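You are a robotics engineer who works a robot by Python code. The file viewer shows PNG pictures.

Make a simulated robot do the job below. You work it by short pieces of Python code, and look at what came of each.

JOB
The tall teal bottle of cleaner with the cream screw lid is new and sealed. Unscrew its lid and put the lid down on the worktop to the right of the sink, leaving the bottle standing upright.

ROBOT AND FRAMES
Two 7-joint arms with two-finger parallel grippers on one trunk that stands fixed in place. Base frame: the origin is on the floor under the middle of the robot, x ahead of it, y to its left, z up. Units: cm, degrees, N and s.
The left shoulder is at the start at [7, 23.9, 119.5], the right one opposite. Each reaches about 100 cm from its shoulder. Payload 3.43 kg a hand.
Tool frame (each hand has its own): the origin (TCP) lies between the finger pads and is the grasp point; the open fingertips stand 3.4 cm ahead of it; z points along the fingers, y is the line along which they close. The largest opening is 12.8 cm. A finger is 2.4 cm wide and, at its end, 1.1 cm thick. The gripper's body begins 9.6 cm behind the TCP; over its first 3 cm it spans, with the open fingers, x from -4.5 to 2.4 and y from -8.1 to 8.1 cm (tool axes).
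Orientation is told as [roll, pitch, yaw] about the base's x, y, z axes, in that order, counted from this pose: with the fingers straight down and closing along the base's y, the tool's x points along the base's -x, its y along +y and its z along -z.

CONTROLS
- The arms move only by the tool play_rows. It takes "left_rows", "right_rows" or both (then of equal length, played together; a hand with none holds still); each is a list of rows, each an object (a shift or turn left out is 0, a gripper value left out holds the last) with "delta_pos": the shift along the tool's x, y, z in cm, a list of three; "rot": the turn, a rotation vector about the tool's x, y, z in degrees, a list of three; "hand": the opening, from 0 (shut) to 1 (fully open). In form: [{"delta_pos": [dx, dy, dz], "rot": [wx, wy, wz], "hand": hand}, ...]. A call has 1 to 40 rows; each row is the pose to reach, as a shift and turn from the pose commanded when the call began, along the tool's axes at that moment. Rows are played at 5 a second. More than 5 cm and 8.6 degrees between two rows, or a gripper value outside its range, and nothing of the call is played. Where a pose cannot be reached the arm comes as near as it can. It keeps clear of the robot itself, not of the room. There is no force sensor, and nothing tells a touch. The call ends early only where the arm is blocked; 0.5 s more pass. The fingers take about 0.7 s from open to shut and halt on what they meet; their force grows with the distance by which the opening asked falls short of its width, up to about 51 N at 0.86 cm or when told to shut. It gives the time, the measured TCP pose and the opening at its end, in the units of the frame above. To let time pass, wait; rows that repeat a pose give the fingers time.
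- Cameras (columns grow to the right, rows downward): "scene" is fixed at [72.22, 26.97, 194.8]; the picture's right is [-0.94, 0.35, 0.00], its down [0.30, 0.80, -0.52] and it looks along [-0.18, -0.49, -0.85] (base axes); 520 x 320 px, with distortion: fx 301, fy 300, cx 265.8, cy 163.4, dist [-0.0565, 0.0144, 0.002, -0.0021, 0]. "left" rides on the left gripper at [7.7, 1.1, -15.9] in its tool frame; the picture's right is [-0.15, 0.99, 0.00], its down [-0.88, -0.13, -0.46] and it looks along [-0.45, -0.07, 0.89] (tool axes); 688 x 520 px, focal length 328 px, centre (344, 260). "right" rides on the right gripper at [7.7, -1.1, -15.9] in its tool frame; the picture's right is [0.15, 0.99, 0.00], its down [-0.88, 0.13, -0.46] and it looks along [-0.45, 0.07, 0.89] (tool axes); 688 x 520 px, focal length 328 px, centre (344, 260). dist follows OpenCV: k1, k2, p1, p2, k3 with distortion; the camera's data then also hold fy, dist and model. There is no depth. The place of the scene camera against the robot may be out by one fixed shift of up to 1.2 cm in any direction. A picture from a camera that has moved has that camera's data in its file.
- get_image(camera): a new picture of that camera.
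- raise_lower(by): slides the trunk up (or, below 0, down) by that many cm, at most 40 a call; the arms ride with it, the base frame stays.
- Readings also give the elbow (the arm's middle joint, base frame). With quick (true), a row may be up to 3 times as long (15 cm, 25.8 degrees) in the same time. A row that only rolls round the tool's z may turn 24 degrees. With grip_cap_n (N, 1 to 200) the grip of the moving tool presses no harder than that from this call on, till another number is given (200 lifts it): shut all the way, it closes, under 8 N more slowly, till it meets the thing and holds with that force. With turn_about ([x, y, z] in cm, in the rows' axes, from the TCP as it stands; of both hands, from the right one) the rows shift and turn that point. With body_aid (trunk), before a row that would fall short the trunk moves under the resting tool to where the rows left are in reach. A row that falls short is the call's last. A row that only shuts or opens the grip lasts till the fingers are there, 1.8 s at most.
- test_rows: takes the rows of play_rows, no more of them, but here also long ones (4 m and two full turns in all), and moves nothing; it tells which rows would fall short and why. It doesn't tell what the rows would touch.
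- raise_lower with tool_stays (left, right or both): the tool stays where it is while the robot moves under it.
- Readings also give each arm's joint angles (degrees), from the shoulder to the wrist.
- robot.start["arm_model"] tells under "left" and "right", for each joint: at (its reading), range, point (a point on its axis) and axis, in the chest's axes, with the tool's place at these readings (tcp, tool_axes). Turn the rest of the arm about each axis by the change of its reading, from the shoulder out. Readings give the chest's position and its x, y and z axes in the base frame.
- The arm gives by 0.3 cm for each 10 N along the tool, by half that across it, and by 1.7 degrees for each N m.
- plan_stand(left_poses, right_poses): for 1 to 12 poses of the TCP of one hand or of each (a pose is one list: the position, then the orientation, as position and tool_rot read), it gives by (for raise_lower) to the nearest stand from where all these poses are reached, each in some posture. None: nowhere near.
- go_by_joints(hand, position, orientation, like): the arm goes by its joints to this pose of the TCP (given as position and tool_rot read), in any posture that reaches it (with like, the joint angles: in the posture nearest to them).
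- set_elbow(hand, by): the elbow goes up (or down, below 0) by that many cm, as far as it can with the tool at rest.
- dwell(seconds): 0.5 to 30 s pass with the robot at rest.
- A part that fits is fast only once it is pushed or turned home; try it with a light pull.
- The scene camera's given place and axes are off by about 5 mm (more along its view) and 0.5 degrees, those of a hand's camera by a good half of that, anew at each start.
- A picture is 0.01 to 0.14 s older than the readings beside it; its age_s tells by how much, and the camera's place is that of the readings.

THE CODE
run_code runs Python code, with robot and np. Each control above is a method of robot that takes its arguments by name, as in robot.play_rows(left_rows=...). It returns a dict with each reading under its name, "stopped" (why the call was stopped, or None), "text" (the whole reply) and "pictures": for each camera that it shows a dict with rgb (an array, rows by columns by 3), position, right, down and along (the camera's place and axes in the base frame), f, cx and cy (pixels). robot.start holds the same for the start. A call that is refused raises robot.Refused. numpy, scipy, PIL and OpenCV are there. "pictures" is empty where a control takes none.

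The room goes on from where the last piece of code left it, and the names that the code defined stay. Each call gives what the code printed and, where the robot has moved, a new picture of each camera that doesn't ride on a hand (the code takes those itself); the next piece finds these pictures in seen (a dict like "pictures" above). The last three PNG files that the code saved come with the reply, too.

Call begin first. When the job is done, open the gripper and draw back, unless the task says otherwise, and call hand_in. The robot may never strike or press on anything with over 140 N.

Request:
begin()

```text
The code runs in /workdir/runs/start0.
time_s: 0.0
left_position: [44.08, -3.51, 131.74]
left_tool_rot: [-0.1, 0.0, 0.1]
left_width: 12.81
left_joint angles: [116.2, 7.6, -64.3, 92.2, -60.0, 115.1, -82.5]
left_elbow: [45.12, 26.75, 139.91]
right_position: [32.49, -47.26, 134.06]
right_tool_rot: [0.1, 0.1, 0.0]
right_width: 12.8
right_joint angles: [10.9, 119.3, 28.8, 107.1, -46.5, 114.3, -148.2]
right_elbow: [5.69, -60.77, 142.15]
trunk travel left (down, up): [-67.5, 26.5]
chest position: [0.31, -0.2, 119.48]
chest axes: [[1.0, -0.0004, -0.0028], [0.0004, 1.0, 0.0019], [0.0028, -0.0019, 1.0]]
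at 0 s; pictures: scene
```

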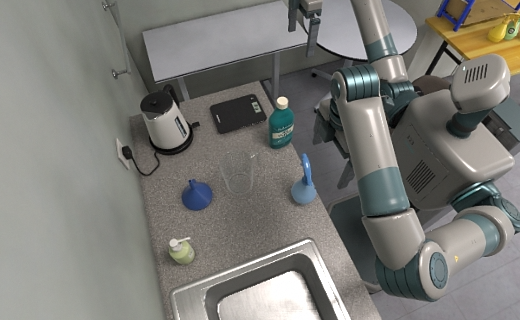

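```python
from PIL import Image
import json
s=robot.start
print({k:v for k,v in s.items() if k not in('pictures','text')})
def save(p,name,scale=1):
    im=Image.fromarray(p['rgb'])
    if scale!=1: im=im.resize((int(im.width*scale),int(im.height*scale)),Image.LANCZOS)
    im.save(name)
def cam(c):
    r=robot.get_image(camera=c)
    return r['pictures'][c]
P={}
for c in ['scene','left','right']:
    P[c]=cam(c)
    print(c,{k:v for k,v in P[c].items() if k!='rgb'})
save(P['scene'],'s.png',3);save(P['left'],'l.png',1.5);save(P['right'],'r.png',1.5)
```

```text
{'stopped': None, 'time_s': 0.0, 'left_position': [44.08, -3.51, 131.74], 'left_tool_rot': [-0.1, 0.0, 0.1], 'left_width': 12.81, 'left_joint angles': [116.2, 7.6, -64.3, 92.2, -60.0, 115.1, -82.5], 'left_elbow': [45.12, 26.75, 139.91], 'right_position': [32.49, -47.26, 134.06], 'right_tool_rot': [0.1, 0.1, 0.0], 'right_width': 12.8, 'right_joint angles': [10.9, 119.3, 28.8, 107.1, -46.5, 114.3, -148.2], 'right_elbow': [5.69, -60.77, 142.15], 'trunk travel left (down, up)': [-67.5, 26.5], 'chest position': [0.31, -0.2, 119.48], 'chest axes': [[1.0, -0.0004, -0.0028], [0.0004, 1.0, 0.0019], [0.0028, -0.0019, 1.0]], 'arm_model': {'left': {'at': [116.2, 7.58, -64.25, 92.18, -60.02, 115.1, -82.46], 'range': [[-66.0, 170.0], [-23.0, 147.0], [-147.0, 147.0], [2.0, 144.0], [-164.0, 164.0], [-115.0, 115.0], [-172.0, 172.0]], 'point': [[6.67, 16.55, 0.02], [6.67, 24.17, 0.01], [18.08, 25.88, 5.66], [44.44, 26.95, 20.3], [46.03, 17.61, 26.38], [43.28, -2.9, 36.15], [43.31, -2.92, 30.65]], 'axis': [[0.0, -1.0, 0.0019], [-0.4439, 0.0017, 0.8961], [-0.8882, -0.1328, -0.4398], [0.4512, -0.4321, -0.7808], [0.12, 0.8964, -0.4266], [0.9915, -0.1303, 0.0051], [-0.0047, 0.0034, 1.0]], 'slides': [False, False, False, False, False, False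, False], 'tcp': [43.39, -2.99, 12.55], 'tool_axes': [[-1.0, -0.0009, -0.0047], [-0.0008, 1.0, -0.0034], [0.0047, -0.0034, -1.0]]}, 'right': {'at': [10.93, 119.26, 28.77, 107.06, -46.49, 114.26, -148.18], 'range': [[-66.0, 170.0], [-23.0, 147.0], [-147.0, 147.0], [2.0, 144.0], [-164.0, 164.0], [-115.0, 115.0], [-172.0, 172.0]], 'point': [[6.67, -16.1, 0.08], [6.67, -23.72, 0.1], [5.46, -34.92, 6.28], [5.19, -60.28, 22.61], [13.96, -57.59, 29.12], [31.65, -46.56, 38.58], [31.68, -46.58, 33.08]], 'axis': [[0.0, -1.0, 0.0019], [-0.9813, -0.0004, -0.1923], [-0.094, -0.8715, 0.4813], [-0.6194, 0.4296, 0.6571], [0.7727, 0.4817, 0.4134], [-0.5271, 0.8498, -0.0048], [0.0049, -0.0026, -1.0]], 'slides': [False, False, False, False, False, False, False], 'tcp': [31.76, -46.63, 14.98], 'tool_axes': [[-1.0, 0.0, -0.0049], [0.0001, 1.0, -0.0026], [0.0049, -0.0026, -1.0]]}}}
scene {'position': array([ 72.22,  26.97, 194.8 ]), 'right': array([-0.9373,  0.3484,  0.    ]), 'down': array([ 0.2977,  0.8008, -0.5197]), 'along': array([-0.1811, -0.4871, -0.8544]), 'f': 301.0, 'cx': 265.8, 'cy': 163.4, 'fy': 300.0, 'dist': array([-0.0565,  0.0144,  0.002 , -0.0021,  0.    ]), 'model': 'radial', 'age_s': 0.051}
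left {'position': array([ 36.52,  -2.47, 147.68]), 'right': array([ 0.1461,  0.9893, -0.0012]), 'down': array([ 0.8812, -0.1295,  0.4547]), 'along': array([ 0.4497, -0.0674, -0.8906]), 'f': 328.5, 'cx': 344.0, 'cy': 260.0, 'age_s': 0.049}
right {'position': array([ 24.62, -48.31, 149.86]), 'right': array([-0.1471,  0.9891,  0.0014]), 'down': array([0.8811, 0.1303, 0.4546]), 'along': array([ 0.4495,  0.068 , -0.8907]), 'f': 328.5, 'cx': 344.0, 'cy': 260.0, 'age_s': 0.022}
at 0 s; pictures: s.png, l.png, r.png
```

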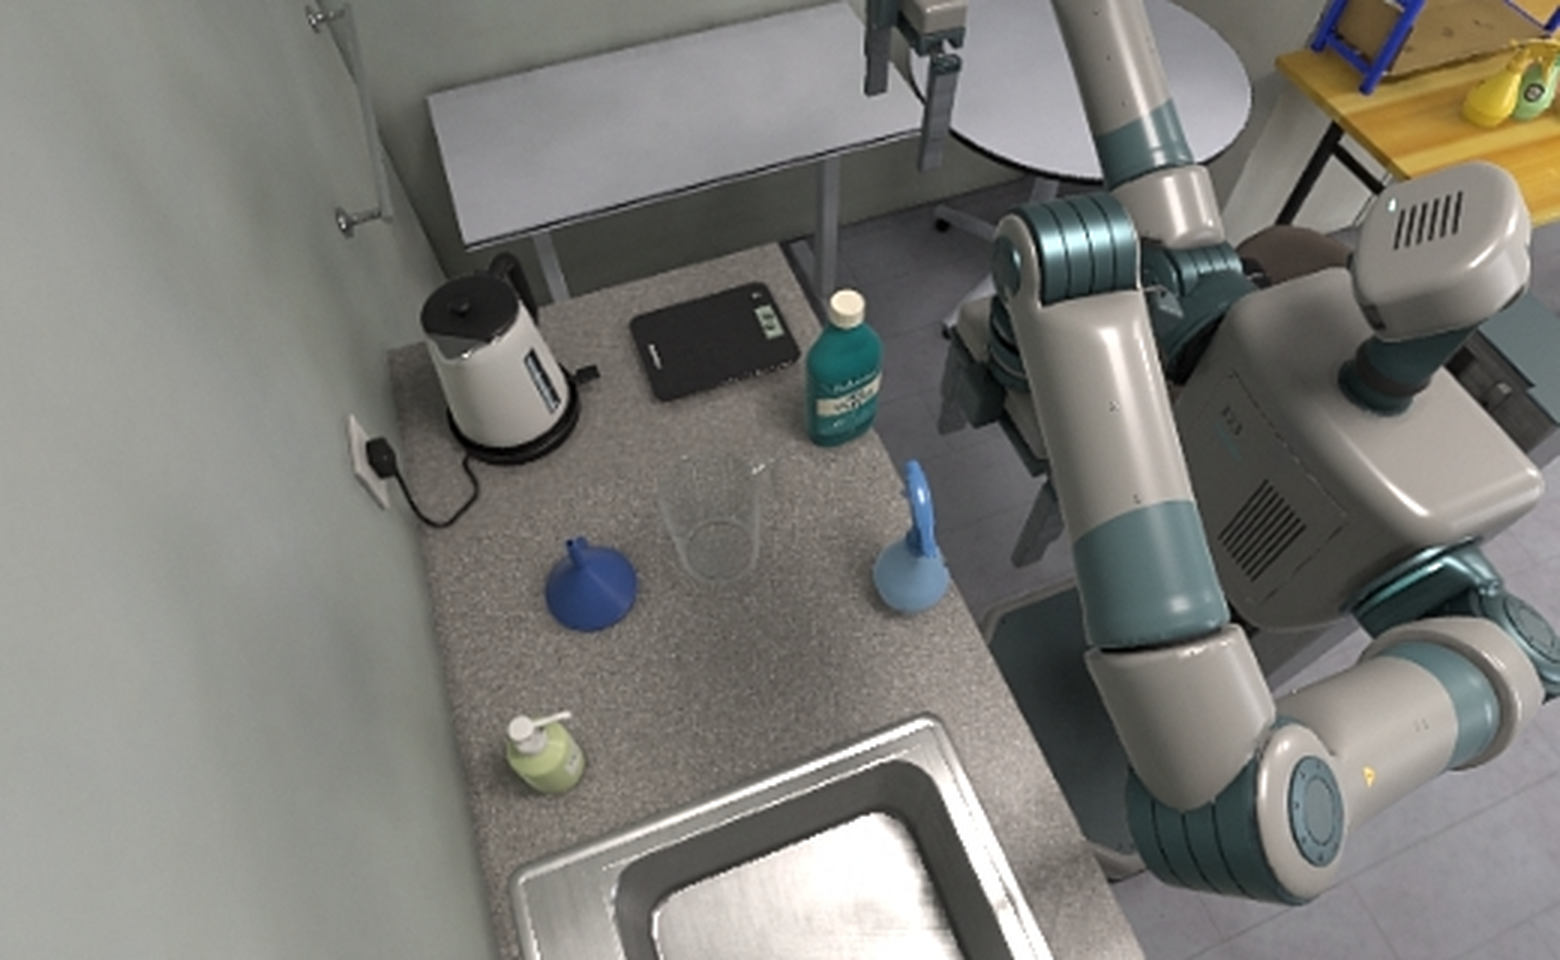

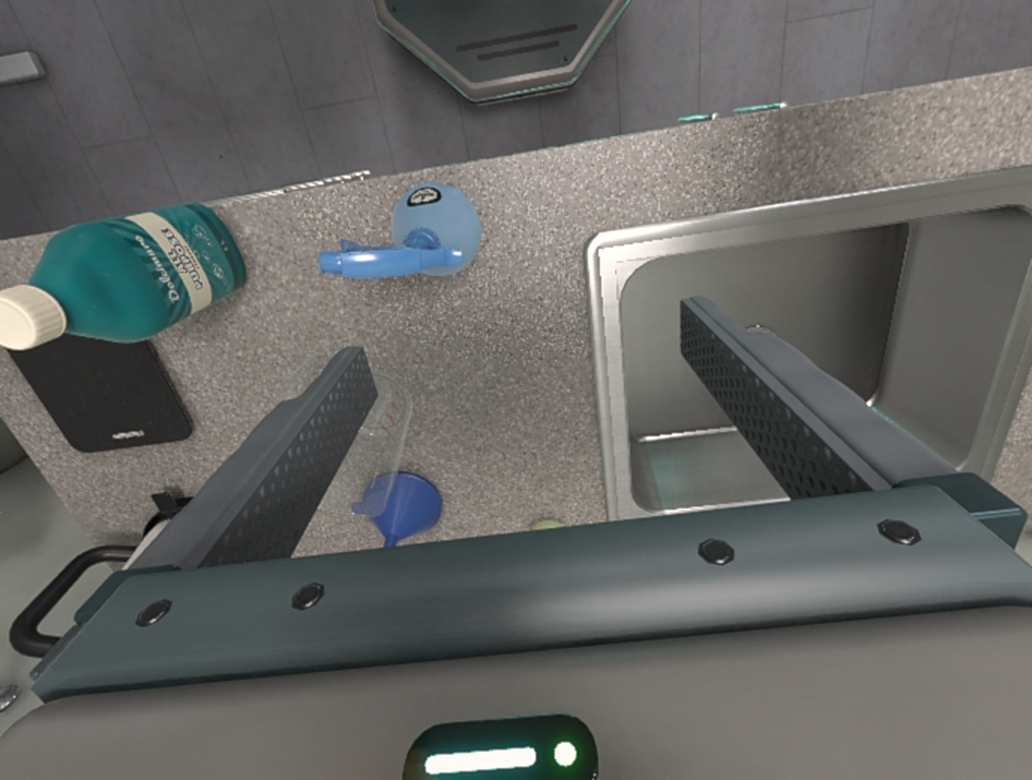

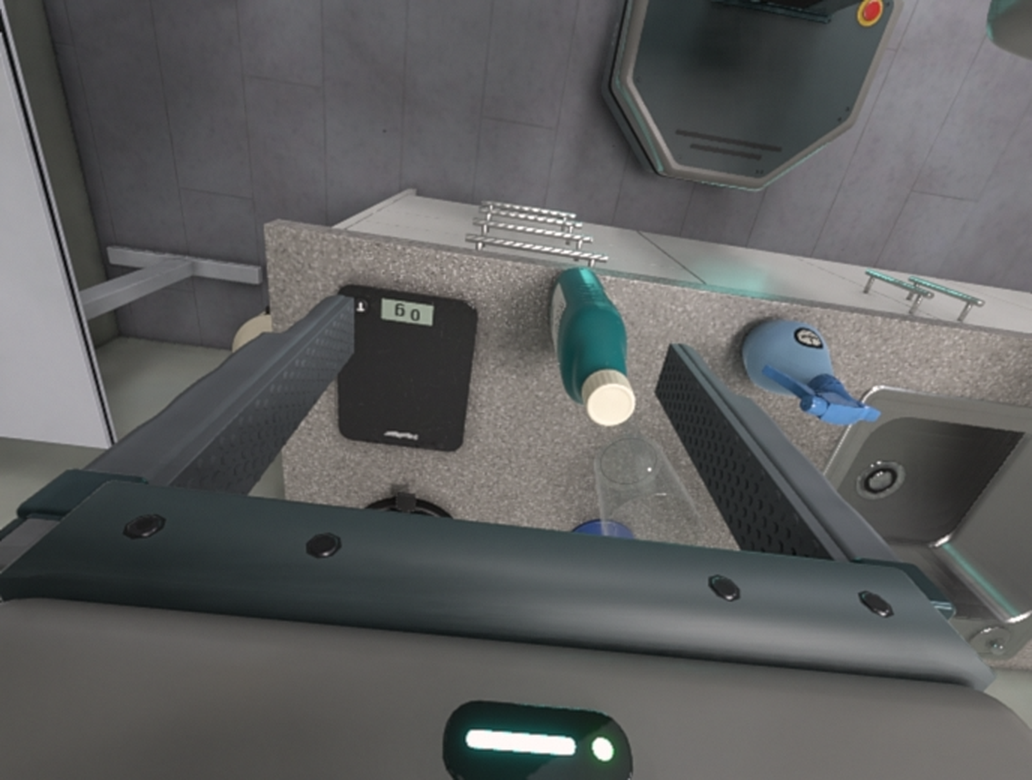

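```python
import cv2
from scipy.spatial.transform import Rotation as Rot
def ray(p,u,v):
    if 'dist' in p:
        K=np.array([[p['f'],0,p['cx']],[0,p['fy'],p['cy']],[0,0,1]])
        x,y=cv2.undistortPoints(np.array([[[u,v]]],float),K,np.array(p['dist']))[0,0]
    else: x=(u-p['cx'])/p['f'];y=(v-p['cy'])/p['f']
    d=x*np.array(p['right'])+y*np.array(p['down'])+np.array(p['along'])
    return np.array(p['position']),d/np.linalg.norm(d)
def tri(*obs):
    A=np.zeros((3,3));b=np.zeros(3);rs=[]
    for p,u,v in obs:
        o,d=ray(p,u,v);M=np.eye(3)-np.outer(d,d);A+=M;b+=M@o;rs.append((o,M))
    X=np.linalg.solve(A,b)
    return X.round(2),[round(float(np.linalg.norm(M@(X-o))),2) for o,M in rs]
def onz(p,u,v,z):
    o,d=ray(p,u,v);return (o+d*(z-o[2])/d[2]).round(2)
def proj(p,X):
    X=np.atleast_2d(X)-np.array(p['position'])
    c=np.stack([X@p['right'],X@p['down'],X@p['along']],1)
    if 'dist' in p:
        K=np.array([[p['f'],0,p['cx']],[0,p['fy'],p['cy']],[0,0,1]])
        return cv2.projectPoints(c,np.zeros(3),np.zeros(3),K,np.array(p['dist']))[0][:,0]
    return np.stack([c[:,0]/c[:,2]*p['f']+p['cx'],c[:,1]/c[:,2]*p['f']+p['cy']],1)
def crop(p,name,u0,v0,u1,v1,sc=4,grid=20):
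    from PIL import ImageDraw
    im=Image.fromarray(p['rgb']).crop((u0,v0,u1,v1)).resize(((u1-u0)*sc,(v1-v0)*sc),Image.BICUBIC)
    d=ImageDraw.Draw(im)
    for u in range((u0//grid+1)*grid,u1,grid):
        x=(u+.5-u0)*sc; d.line([(x,0),(x,8)],fill='red'); d.text((x+2,8),str(u),fill='yellow')
    for v in range((v0//grid+1)*grid,v1,grid):
        y=(v+.5-v0)*sc; d.line([(0,y),(8,y)],fill='red'); d.text((10,y-4),str(v),fill='yellow')
    im.save(name)
S,L,R=P['scene'],P['left'],P['right']
print('cap',tri((S,282.3,101),(R,406.7,268.7)), tri((S,282.3,101),(R,406.7,268.7),(L,6,213)))
print('scale corner',tri((S,210,107),(R,226,291)),tri((S,221,133),(R,308,300),(L,128,291)))
print('sink corner',tri((S,312,239),(L,396,158),(R,583,258)))
print('counter corner',tri((S,260,81),(R,177,149)))
crop(R,'r.png',340,150,460,300,6);crop(S,'s.png',240,80,330,170,10,10);crop(L,'l.png',0,100,200,260,5)
```

```text
cap (array([ 41.37, -38.82, 117.28]), [0.29, 0.29]) (array([ 41.78, -38.48, 116.53]), [0.95, 0.27, 0.94])
scale corner (array([ 63.66, -66.76,  93.65]), [0.27, 0.27]) (array([ 63.6 , -49.88,  93.95]), [1.01, 0.54, 1.18])
sink corner (array([46.66,  3.48, 92.13]), [0.72, 1.14, 0.68])
counter corner (array([ 37.1 , -74.42,  93.59]), [0.39, 0.39])
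at 0 s; pictures: r.png, s.png, l.png
```

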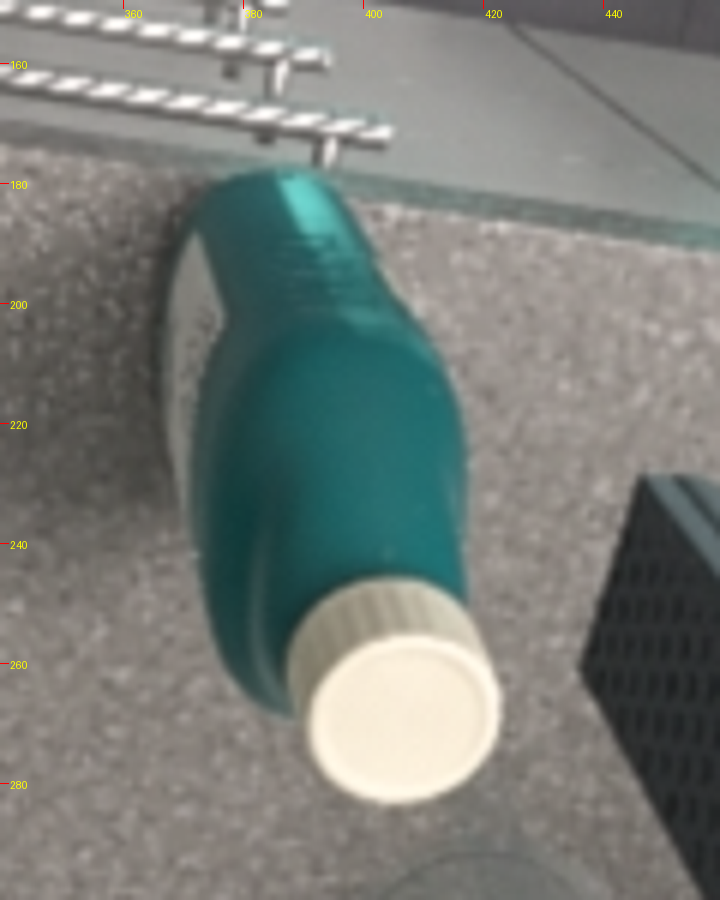

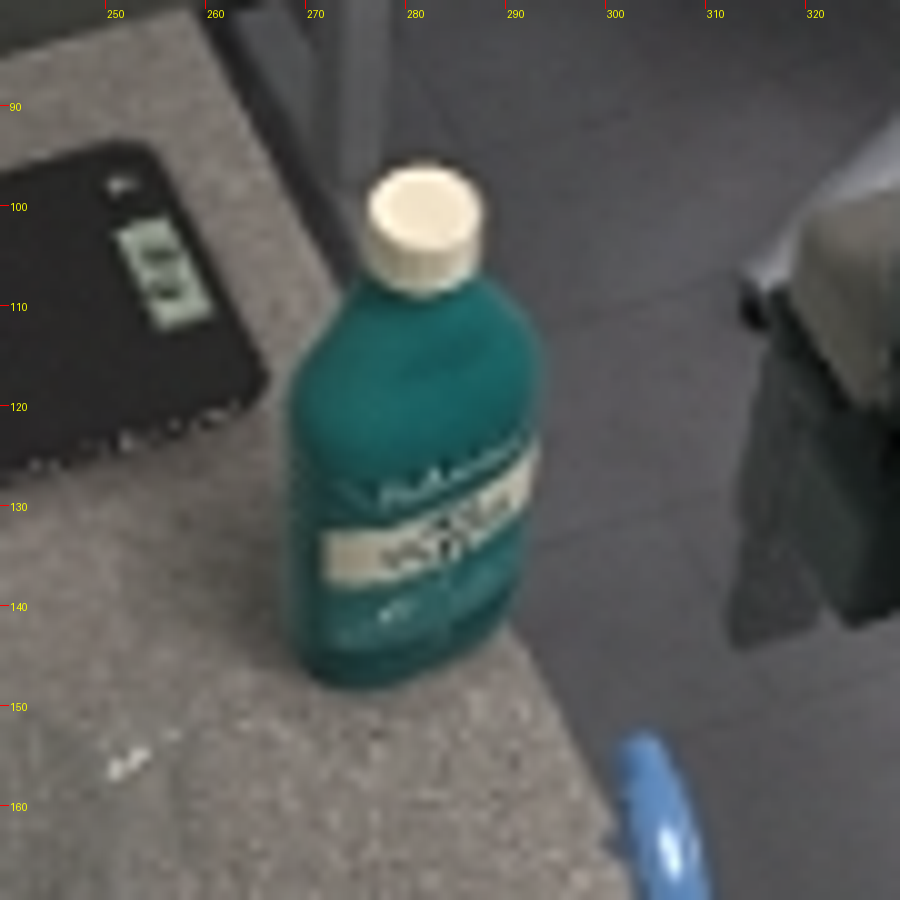

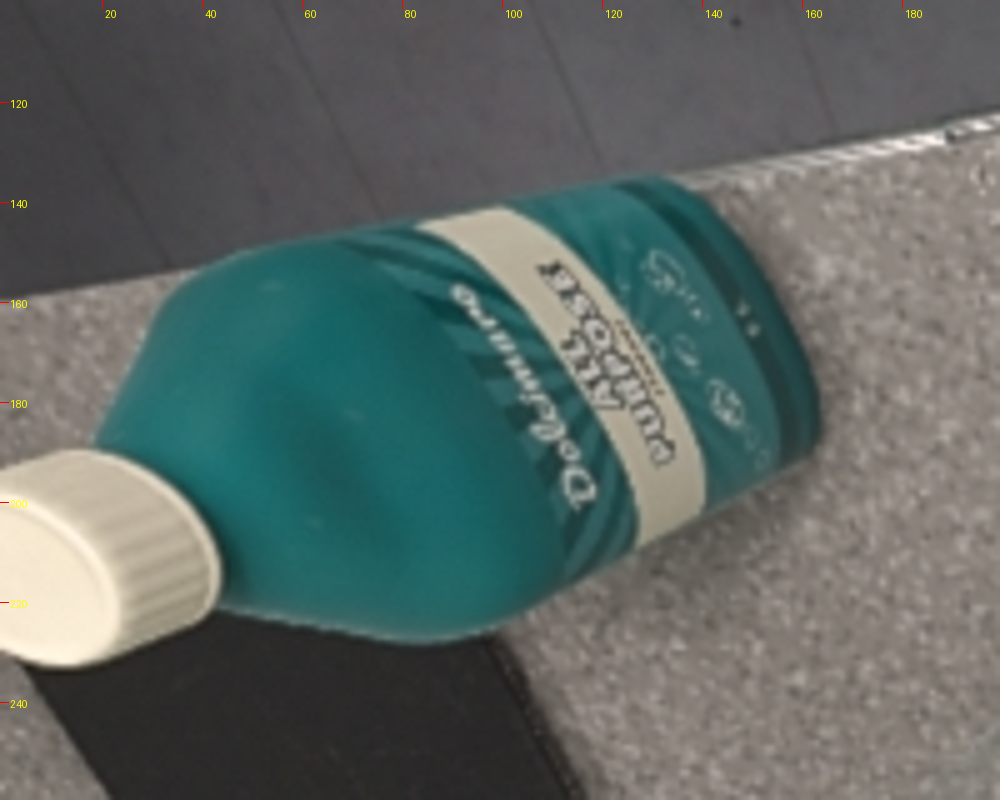

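```python
R0=np.diag([-1.,1,-1])
def RM(rpy): return Rot.from_euler('xyz',rpy,degrees=True).as_matrix()@R0
def RPY(M): return Rot.from_matrix(M@R0.T).as_euler('xyz',degrees=True).round(2).tolist()
AM=robot.start['arm_model']
def fk(h,q,chest=(0.31,-0.2,119.48)):
    m=AM[h];T=np.eye(4);pts=[]
    for i in range(7):
        a=np.array(m['axis'][i]);a/=np.linalg.norm(a);p=np.array(m['point'][i])
        pts.append(T[:3,:3]@p+T[:3,3]+chest)
        Ri=Rot.from_rotvec(a*np.radians(q[i]-m['at'][i])).as_matrix()
        Ti=np.eye(4);Ti[:3,:3]=Ri;Ti[:3,3]=p-Ri@p;T=T@Ti
    return T[:3,:3]@np.array(m['tcp'])+T[:3,3]+chest, T[:3,:3]@np.array(m['tool_axes']).T, np.array(pts)
from scipy.optimize import least_squares
def ik(h,pos,M,q0,cz=119.48,w=0.002):
    rg=np.array(AM[h]['range']);q0=np.clip(q0,rg[:,0]+3,rg[:,1]-3)
    def f(q):
        p,Rr,_=fk(h,q,(0.31,-0.2,cz))
        return np.r_[p-pos,Rot.from_matrix(Rr@M.T).as_rotvec()*30,(q-q0)*w]
    r=least_squares(f,q0,bounds=(rg[:,0]+2,rg[:,1]-2))
    return r.x,np.linalg.norm(r.fun[:6])
rng=np.random.default_rng(0)
def sols(h,pos,M,cz,n=14):
    rg=np.array(AM[h]['range']);out=[]
    for i in range(n):
        q,e=ik(h,np.array(pos),M,rng.uniform(rg[:,0],rg[:,1])*0.7,cz)
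        if e<0.2:
            out.append((min(np.min(q-rg[:,0]),np.min(rg[:,1]-q)),q,fk(h,q,(0.31,-0.2,cz))[2][3]))
    out.sort(key=lambda t:-t[0])
    for m,q,e in out[:5]: print('  ',round(m),q.round(0),'elbow',e.round(0))
    return out
def Mh(yaw,pitchdown,camtop):
    z=np.array([np.cos(np.radians(yaw))*np.cos(np.radians(pitchdown)),np.sin(np.radians(yaw))*np.cos(np.radians(pitchdown)),-np.sin(np.radians(pitchdown))])
    y=np.array([-np.sin(np.radians(yaw)),np.cos(np.radians(yaw)),0])*(-1 if camtop else 1)
    return np.stack([np.cross(y,z),y,z],1)
for cz in (125,135,144):
    print('cz',cz)
    for ct in (0,1):
        print(' right camtop',ct); sols('right',[41.5,-38.6,103],Mh(0,0,ct),cz,8)
    print(' left'); sols('left',[41.5,-38.6,118.5],RM([0,0,0]),cz,8)
for nm,p,u,v in [('bottle base',L,163,183),('bb',L,138,138),('bb',S,274,148),('spray',S,304,193),('jug',S,239,183),('funnel',S,197,197),('soap',S,183,256),('edge',R,420,184),('edge',R,600,206),('edge',L,300,108)]:
    print(nm,onz(p,u,v,92.5))
```

```text
cz 125
 right camtop 0
 right camtop 1
 left
cz 135
 right camtop 0
   10 [-40.  20.  15. 134.  -7.  -7.  32.] elbow [-16. -40. 102.]
   10 [-40.  23.  13. 134. -30.  -9.  56.] elbow [-16. -41. 103.]
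   10 [-42.  31.   8. 134. -60. -16.  88.] elbow [-15. -46. 106.]
   10 [ -9.  75. -58. 134. -75. -72. 120.] elbow [  7. -65. 121.]
   10 [ 21.  77. -93. 134. -74. -81. 122.] elbow [ 11. -65. 123.]
 right camtop 1
   10 [-42.  33.   7. 134. 116.  18.  92.] elbow [-15. -47. 106.]
   10 [ -5.  76. -63. 134. 105.  73. 120.] elbow [  7. -65. 122.]
   10 [  2.  76. -71. 134. 105.  75. 121.] elbow [  9. -65. 122.]
   10 [ 16.  77. -87. 134. -74. -79. -58.] elbow [ 11. -65. 123.]
   2 [153. 110. 145. 134. 104.  63. 117.] elbow [  2. -64. 119.]
 left
cz 144
 right camtop 0
   25 [-38.  22.   7. 119.  51.  10. -29.] elbow [-15. -40. 111.]
   25 [ -3.  67. -68. 119.  99.  72. -53.] elbow [  7. -62. 125.]
   25 [ -0.  68. -71. 119. -81. -74. 127.] elbow [  8. -62. 125.]
   25 [  25.   68. -103.  119.  -77.  -85.  129.] elbow [ 14. -62. 127.]
   25 [  32.   67. -112.  119.  -75.  -89.  130.] elbow [ 16. -62. 127.]
 right camtop 1
   25 [ -37.   14.   13.  119.  -16.    6. -145.] elbow [-15. -35. 109.]
   25 [ -9.  66. -60. 119.  98.  69. 126.] elbow [  6. -62. 124.]
   25 [ -37.   13.   14.  119.  -32.    7. -129.] elbow [-15. -34. 109.]
   25 [ -38.   21.    8.  119. -133.   -9.  -26.] elbow [-15. -40. 111.]
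   16 [-28.  -7.  32. 119.  96. -31.  94.] elbow [-11. -21. 105.]
 left
bottle base [ 45.53 -34.7   92.5 ]
bb [ 38.13 -35.81  92.5 ]
bb [ 44.79 -37.14  92.5 ]
spray [ 41.62 -14.11  92.5 ]
jug [ 63.21 -26.67  92.5 ]
funnel [ 79.71 -26.51  92.5 ]
soap [89.4  -6.75 92.5 ]
edge [ 36.81 -32.94  92.5 ]
edge [35.92  0.31 92.5 ]
edge [37.64 -9.49 92.5 ]
at 0 s; pictures: none, as the robot has not moved
```

```python
print('spray top',tri((S,305,163),(L,262,175),(R,560,273)),'nozzle',tri((S,304,154),(L,214,175)))
for cz in (112,120,130):
    print('cz',cz)
    for yaw in (-35,-45,-55,-65):
        for pd in (0,15):
            print(' left yaw',yaw,'pd',pd); 
            o=[]
            for q0 in ([60,0,-70,90,0,0,0],[90,-10,-80,80,-60,40,60],[50,-15,-60,70,90,40,-90]):
                q,e=ik('left',np.array([41.5,-38.6,104]),Mh(yaw,pd,1),np.array(q0,float),cz)
                o.append((e,q))
            e,q=min(o,key=lambda t:t[0]); print('    ',round(e,2),q.round(0),fk('left',q,(0.31,-.2,cz))[2][3].round(0))
    print(' right'); sols('right',[41.5,-38.6,118.5],RM([0,0,0]),cz,6)
```

```text
spray top (array([ 42.77, -14.83, 110.43]), [1.76, 2.02, 0.72]) nozzle (array([ 42.23, -17.51, 113.78]), [0.69, 0.69])
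cz 112
 left yaw -35 pd 0
     2.89 [  62.  -21.  -90.  110.  -22.  -89. -108.] [41.  6. 94.]
 left yaw -35 pd 15
     3.76 [ 83. -21. -90. 111.   9. -93. -93.] [ 46.   6. 107.]
 left yaw -45 pd 0
     0.0 [  58.  -21.  -86.  110.  -20.  -80. -114.] [40.  6. 92.]
 left yaw -45 pd 15
     0.65 [ 84. -21. -90. 110.  11. -87. -95.] [ 46.   6. 108.]
 left yaw -55 pd 0
     0.0 [ 101.  -21. -110.  112.   -5.  -77.  -63.] [ 45.   6. 119.]
 left yaw -55 pd 15
     0.0 [ 113.  -21. -107.  112.   17.  -66.  -63.] [ 43.   6. 127.]
 left yaw -65 pd 0
     0.0 [  99.  -15. -109.  112.  -12.  -64.  -64.] [ 47.  10. 117.]
 left yaw -65 pd 15
     0.0 [ 119.  -19. -113.  112.    7.  -52.  -52.] [ 42.   7. 130.]
 right
   2 [  1. 145.   8. 113. 144. -76.  20.] elbow [ 10. -48. 148.]
   2 [  1. 145.   8. 113. 144. -76.  20.] elbow [ 10. -48. 148.]
   2 [ 137.   65.  -99.  113.  124. -113.   54.] elbow [ 21. -61. 127.]
cz 120
 left yaw -35 pd 0
     0.84 [  43.  -21.  -90.  103.  -37.  -80. -114.] [34.  6. 92.]
 left yaw -35 pd 15
     2.52 [  58.  -21.  -90.  107.  -12.  -91. -109.] [40.  6. 99.]
 left yaw -45 pd 0
     0.0 [  73.  -21. -106.  106.  -18.  -85.  -85.] [ 44.   6. 108.]
 left yaw -45 pd 15
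     0.0 [ 74. -21. -97. 108.   1. -85. -95.] [ 44.   6. 109.]
 left yaw -55 pd 0
     0.0 [  87.  -20. -115.  108.  -15.  -77.  -68.] [ 46.   6. 117.]
 left yaw -55 pd 15
     0.0 [  97.  -21. -110.  110.    7.  -71.  -70.] [ 46.   6. 124.]
 left yaw -65 pd 0
     0.0 [  85.  -15. -113.  109.  -22.  -63.  -69.] [ 47.  10. 116.]
 left yaw -65 pd 15
     0.0 [ 106.  -20. -118.  110.   -0.  -57.  -56.] [ 45.   6. 130.]
 right
   18 [ -7. 129.  19. 122. 128. -78.  37.] elbow [ 13. -57. 147.]
   16 [-32. 113.  58. 122. 119. -99.  51.] elbow [ 18. -62. 135.]
   15 [ -6. 132.  15. 122. 130. -75.  34.] elbow [ 13. -55. 149.]
   7 [ -3. 140.   7. 122. 136. -67.  27.] elbow [ 12. -51. 153.]
   2 [ 112.   70.  -78.  122.  116. -113.   59.] elbow [ 23. -63. 128.]
cz 130
 left yaw -35 pd 0
     0.0 [  50.  -21. -106.   94.  -36.  -84.  -92.] [ 36.   6. 104.]
 left yaw -35 pd 15
     0.01 [  41.  -21.  -92.   98.  -26.  -83. -113.] [ 32.   6. 101.]
 left yaw -45 pd 0
     0.0 [  66.  -21. -117.   98.  -27.  -82.  -77.] [ 42.   6. 113.]
 left yaw -45 pd 15
     0.0 [  52.  -17.  -97.  102.  -16.  -76. -106.] [ 38.   8. 105.]
 left yaw -55 pd 0
     0.0 [  68.  -17. -117.  100.  -30.  -70.  -74.] [ 44.   9. 114.]
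 left yaw -55 pd 15
     0.0 [  83.  -21. -118.  104.   -5.  -70.  -71.] [ 45.   6. 124.]
 left yaw -65 pd 0
     0.0 [  69.  -12. -115.  100.  -35.  -56.  -72.] [ 45.  12. 114.]
 left yaw -65 pd 15
     0.0 [  90.  -20. -123.  104.  -10.  -58.  -62.] [ 46.   7. 128.]
 right
   11 [ 100.   74.  -80.  130.  105. -104.   57.] elbow [ 21. -64. 133.]
   2 [  76.   71.  -50.  130.  104. -113.   60.] elbow [ 23. -64. 128.]
at 0 s; pictures: none, as the robot has not moved
```

```python
ST=dict(robot.start)
def upd(r):
    global ST
    ST={k:v for k,v in r.items() if k not in('pictures',)}
    return r
def pose(h): return np.array(ST[h+'_position'],float),RM(ST[h+'_tool_rot'])
CMD={h:pose(h) for h in('left','right')}
def sync(h): CMD[h]=pose(h)
def show(h=None):
    for a in ([h] if h else ['left','right']):
        print(a,ST[a+'_position'],ST[a+'_tool_rot'],'w',ST[a+'_width'],'q',ST[a+'_joint angles'],'el',ST[a+'_elbow'])
    print('  t',ST['time_s'],'chest',ST.get('chest position'),'stopped',ST['stopped'])
def torow(h,p,M,hand=None):
    p0,M0=CMD[h]
    r={'delta_pos':(M0.T@(np.array(p)-p0)).round(4).tolist(),'rot':np.degrees(Rot.from_matrix(M0.T@M).as_rotvec()).round(4).tolist()}
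    if hand is not None: r['hand']=float(hand)
    return r
def path(h,p,M=None,step=2.5,ang=6):
    p0,M0=CMD[h];p=np.array(p,float);M=M0 if M is None else M
    rv=Rot.from_matrix(M0.T@M).as_rotvec()
    n=int(max(1,np.ceil(np.linalg.norm(p-p0)/step),np.ceil(np.degrees(np.linalg.norm(rv))/ang)))
    return [(p0+(p-p0)*t,M0@Rot.from_rotvec(rv*t).as_matrix()) for t in np.arange(1,n+1)/n]
def play(h,poses,hand=None,**kw):
    for i in range(0,len(poses),40):
        ch=poses[i:i+40]
        r=upd(robot.play_rows(**{h+'_rows':[torow(h,p,M,hand) for p,M in ch]},**kw))
        CMD[h]=ch[-1]
        if r['stopped']:
            print('STOPPED',r['text']); sync(h); return False
    return True
def go(h,p,M=None,hand=None,step=2.5,ang=6,**kw):
    ok=play(h,path(h,p,M,step,ang),hand,**kw)
    e=np.linalg.norm(pose(h)[0]-np.array(p))
    if e>0.4: print('pos err',round(e,2))
    return ok
def test(h,poses):
    r=robot.test_rows(**{h+'_rows':[torow(h,p,M) for p,M in poses]}); print(r['text']); return r
V=[]
def snap(c):
    r=robot.get_image(camera=c); p=r['pictures'][c]
    if c!='scene': p['tcp']=pose(c)
    return p
test('right',path('right',[41.5,-38.6,130],RM([0,0,0])))
go('right',[41.5,-38.6,130],RM([0,0,0]));show()
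print(ST['text'])
V.append(snap('right'));save(V[-1],'r.png',1.5)
```

```text
every row is in reach
left [44.06, -3.48, 131.77] [0.0, 0.0, 0.1] w 12.81 q [116.3, 7.5, -64.2, 92.0, -59.9, 115.2, -82.5] el [44.69, 26.44, 139.52]
right [41.43, -38.49, 130.21] [0.1, 0.2, 0.0] w 12.8 q [-4.7, 131.1, 31.0, 108.5, -43.6, 95.2, -145.7] el [12.23, -54.89, 148.42]
  t 2.5 chest [0.33, -0.17, 119.41] stopped None
time_s: 2.5
left_position: [44.06, -3.48, 131.77]
left_tool_rot: [0.0, 0.0, 0.1]
left_width: 12.81
left_joint angles: [116.3, 7.5, -64.2, 92.0, -59.9, 115.2, -82.5]
left_elbow: [44.69, 26.44, 139.52]
right_position: [41.43, -38.49, 130.21]
right_tool_rot: [0.1, 0.2, 0.0]
right_width: 12.8
right_joint angles: [-4.7, 131.1, 31.0, 108.5, -43.6, 95.2, -145.7]
right_elbow: [12.23, -54.89, 148.42]
right joints allow a turn about the tool's z of: [330.0, -30.0]
trunk travel left (down, up): [-67.5, 26.5]
chest position: [0.33, -0.17, 119.41]
chest axes: [[1.0, 0.0001, -0.003], [0.0, 1.0, 0.0016], [0.003, -0.0016, 1.0]]
at 3 s; pictures: scene, r.png
```

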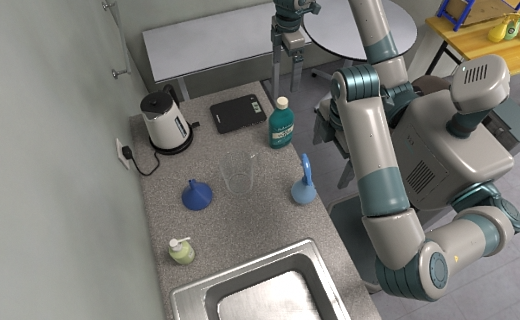

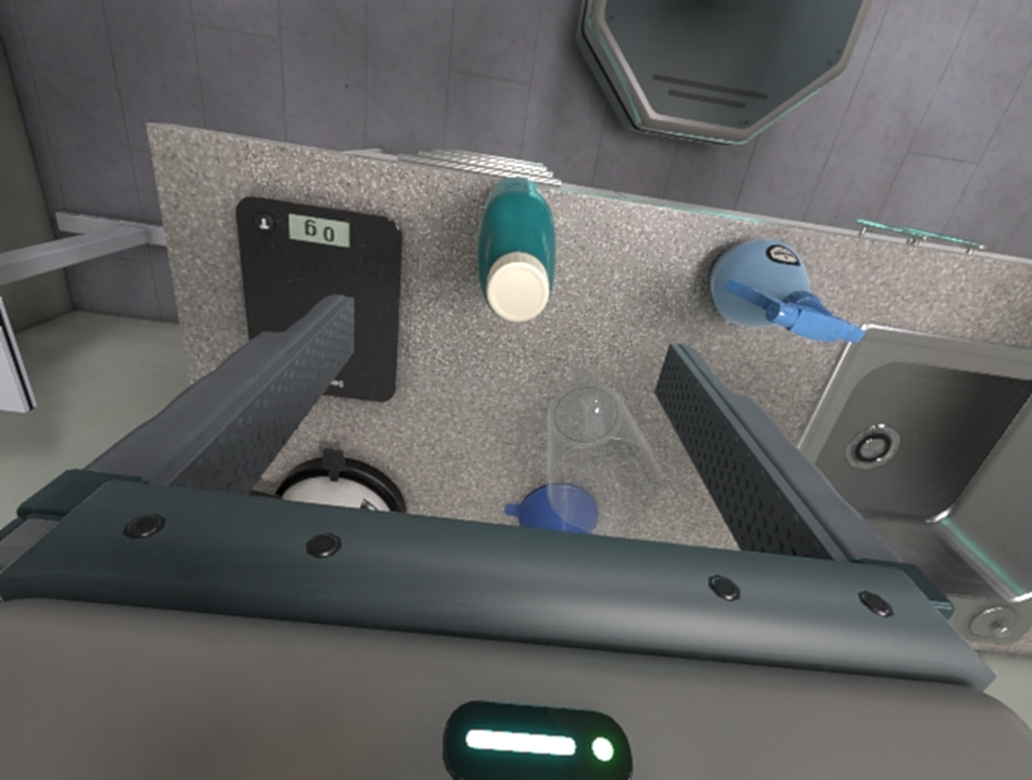

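```python
def roll(h,deg,dz=0,step=15,hand=None,**kw):
    # deg>0: counter-clockwise seen from above, about the vertical through the TCP
    p0,M0=CMD[h];left=deg;done=0
    while abs(left)>1e-6:
        d=np.clip(left,-150,150);n=int(np.ceil(abs(d)/step))
        ps=[]
        for k in range(1,n+1):
            a=done+d*k/n
            ps.append((p0+np.array([0,0,dz*a/deg]),Rot.from_euler('z',a,degrees=True).as_matrix()@M0))
        if not play(h,ps,hand,**kw): return False
        done+=d;left-=d
    return True
go('right',[41.5,-38.6,126],RM([0,0,0]))
V.append(snap('right'))
for i in range(3):
    roll('right',-90); show('right'); V.append(snap('right'))
W=np.vstack([np.hstack([V[1]['rgb'],V[2]['rgb']]),np.hstack([V[3]['rgb'],V[4]['rgb']])])
Image.fromarray(W).save('r.png')
W=np.vstack([np.hstack([cv2.resize(V[i]['rgb'][150:270,285:405],None,fx=5,fy=5,interpolation=cv2.INTER_CUBIC) for i in ii]) for ii in ((1,2),(3,4))])
Image.fromarray(W).save('c.png')
```

```text
right [41.32, -38.32, 126.19] [0.3, -0.1, -90.3] w 12.8 q [-2.1, 133.4, 22.2, 114.3, -43.8, 86.1, -57.2] el [11.21, -54.04, 149.74]
  t 5.2 chest [0.45, -0.21, 119.5] stopped None
right [41.39, -38.29, 126.09] [0.0, 0.0, 179.8] w 12.8 q [-1.5, 134.8, 20.3, 114.1, -42.8, 85.0, 31.2] el [10.92, -53.54, 150.38]
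  t 6.9 chest [0.4, -0.15, 119.42] stopped None
right [41.35, -38.36, 126.2] [0.1, 0.2, 89.7] w 12.8 q [-1.7, 134.5, 20.8, 114.0, -43.0, 85.5, 121.6] el [11.07, -53.53, 150.08]
  t 8.7 chest [0.39, -0.16, 119.41] stopped None
at 9 s; pictures: scene, r.png, c.png
```

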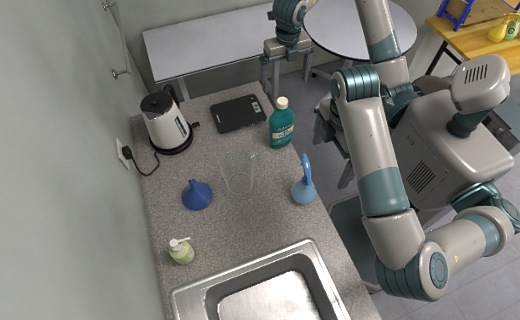

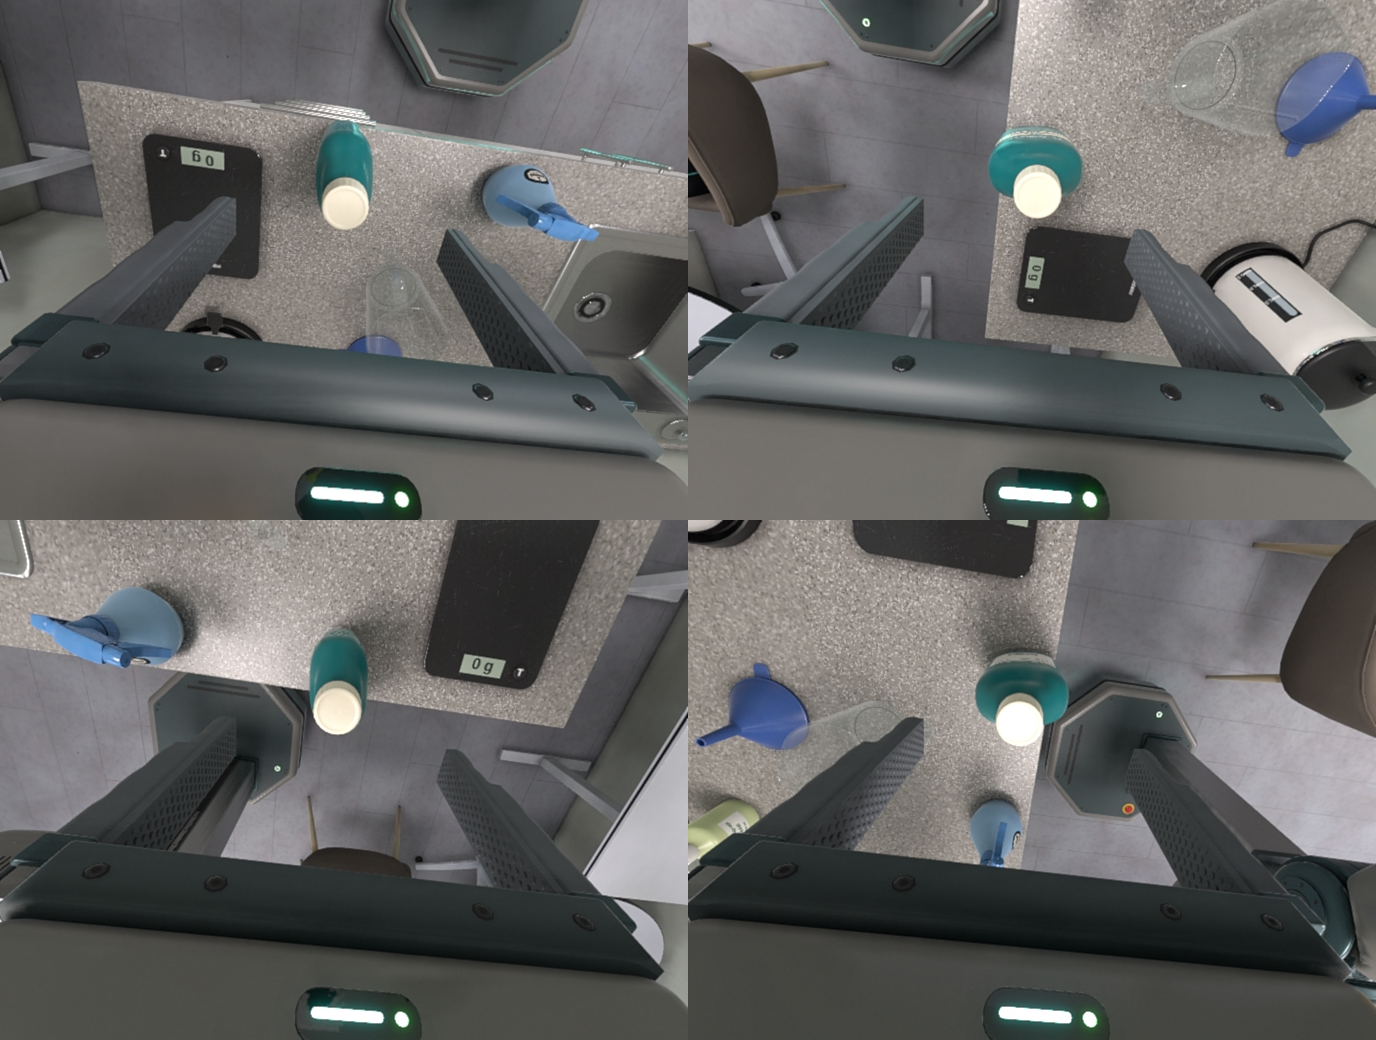

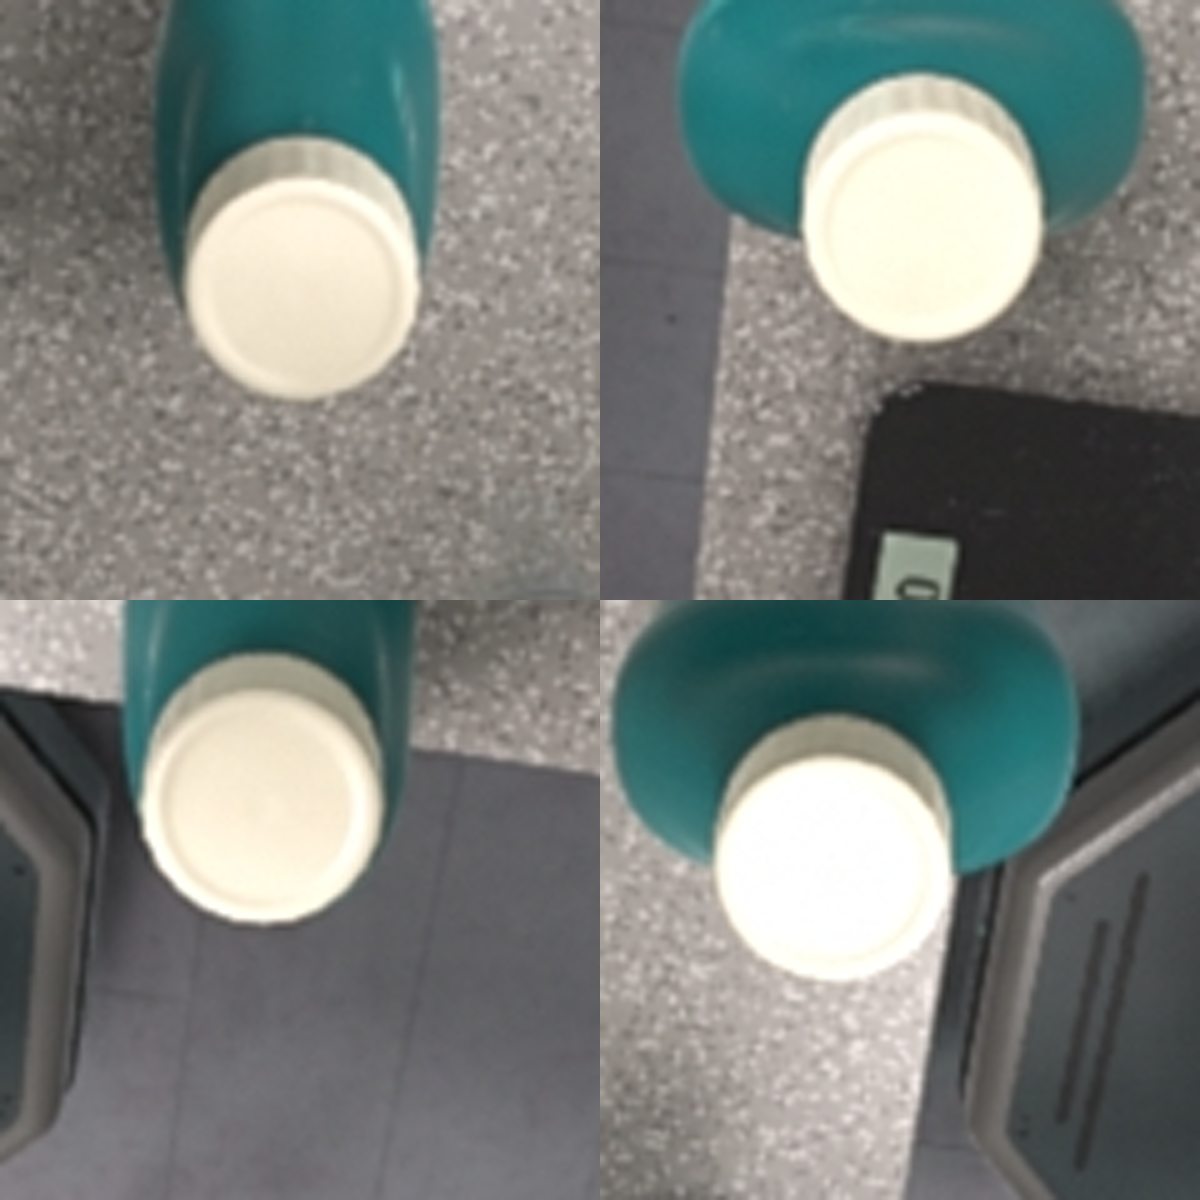

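```python
def cc(x,y): return 285+(x+.5)/5-.5,150+(y+.5)/5-.5
obs=[(V[1],*cc(303,289)),(V[2],*cc(323,227)),(V[3],*cc(262,205)),(V[4],*cc(234,269))]
print(tri(*obs)); print(tri(*obs,(V[0],518/1.5,291.5/1.5),(R,406.8,269)))
print(tri(*obs,(S,281.9,100.4)))
C=tri(*obs)[0]
print('diam',np.linalg.norm(onz(V[2],*cc(205,222),C[2]-.2)-onz(V[2],*cc(443,230),C[2]-.2)))
for z in (110,108): print('body x',onz(V[2],*cc(80,80),z),onz(V[2],*cc(545,90),z),'y',onz(V[1],*cc(157,130),z),onz(V[1],*cc(440,130),z))
print('counter corner',tri((V[1],78,81),(V[3],566,207),(V[2],297,337),(R,176,149),(V[0],98,82)))
print('scale T',tri((V[1],163,153),(V[3],519,153),(V[2],343,299)))
print('spray tail',tri((V[1],598,236),(V[3],33,100),(R,586,276),(L,307,172)))
print('spray nozzle',tri((V[1],538,223),(V[3],126,141),(R,537,270),(L,214,175)))
print('jug base',tri((V[1],395,285),(V[2],517,74),(V[4],188,202),(R,418,309)))
```

```text
(array([ 41.93, -37.92, 115.91]), [0.25, 0.24, 0.3, 0.23])
(array([ 41.93, -38.  , 115.76]), [0.19, 0.23, 0.38, 0.25, 0.14, 0.18])
(array([ 41.89, -38.1 , 117.52]), [0.42, 0.65, 0.64, 0.43, 0.79])
diam 3.8916577444580063
body x [ 37.04 -37.43 110.  ] [ 45.87 -36.39 110.  ] y [ 41.13 -41.11 110.  ] [ 40.34 -35.7  110.  ]
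body x [ 36.84 -37.85 108.  ] [ 46.23 -36.75 108.  ] y [ 41.59 -41.2  108.  ] [ 40.75 -35.46 108.  ]
counter corner (array([ 37.44, -75.72,  90.31]), [0.18, 0.24, 0.39, 0.12, 0.21])
scale T (array([ 44.83, -63.4 ,  93.18]), [0.43, 0.29, 0.15])
spray tail (array([ 44.08,  -8.19, 106.87]), [0.04, 0.28, 0.41, 0.39])
spray nozzle (array([ 42.42, -18.3 , 110.28]), [0.22, 0.29, 0.41, 0.18])
jug base (array([ 66.11, -24.85,  86.46]), [0.53, 0.71, 0.88, 0.68])
at 9 s; pictures: none, as the robot has not moved
```

```python
def camtool(p):
    t,M=p['tcp']
    return M.T@(np.array(p['position'])-t), M.T@np.stack([p['right'],p['down'],p['along']],1)
for v in V: a,b=camtool(v); print(a.round(2),Rot.from_matrix(b).as_rotvec().round(4))
t,M=V[3]['tcp']
tips=np.array([[1.2,-6.4,3.4],[-1.2,-6.4,3.4],[1.2,6.4,3.4],[-1.2,6.4,3.4]])
print(proj(V[3],t+tips@M.T))
crop(V[3],'a.png',200,180,260,250,12,10);crop(V[3],'b.png',420,215,480,285,12,10)
```

```text
[  7.99  -1.01 -15.76] [-0.3904 -0.3389  1.3944]
[  7.69  -1.21 -15.72] [-0.3908 -0.3371  1.3967]
[  7.73  -1.17 -15.83] [-0.39   -0.3379  1.3976]
[  7.53  -1.17 -15.8 ] [-0.3904 -0.3352  1.3967]
[  7.75  -0.98 -15.75] [-0.3899 -0.3373  1.3955]
[[241.25293976 195.55927544]
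 [241.07786082 232.52972149]
 [448.99261415 224.75414102]
 [438.39731731 258.77645234]]
at 9 s; pictures: a.png, b.png
```

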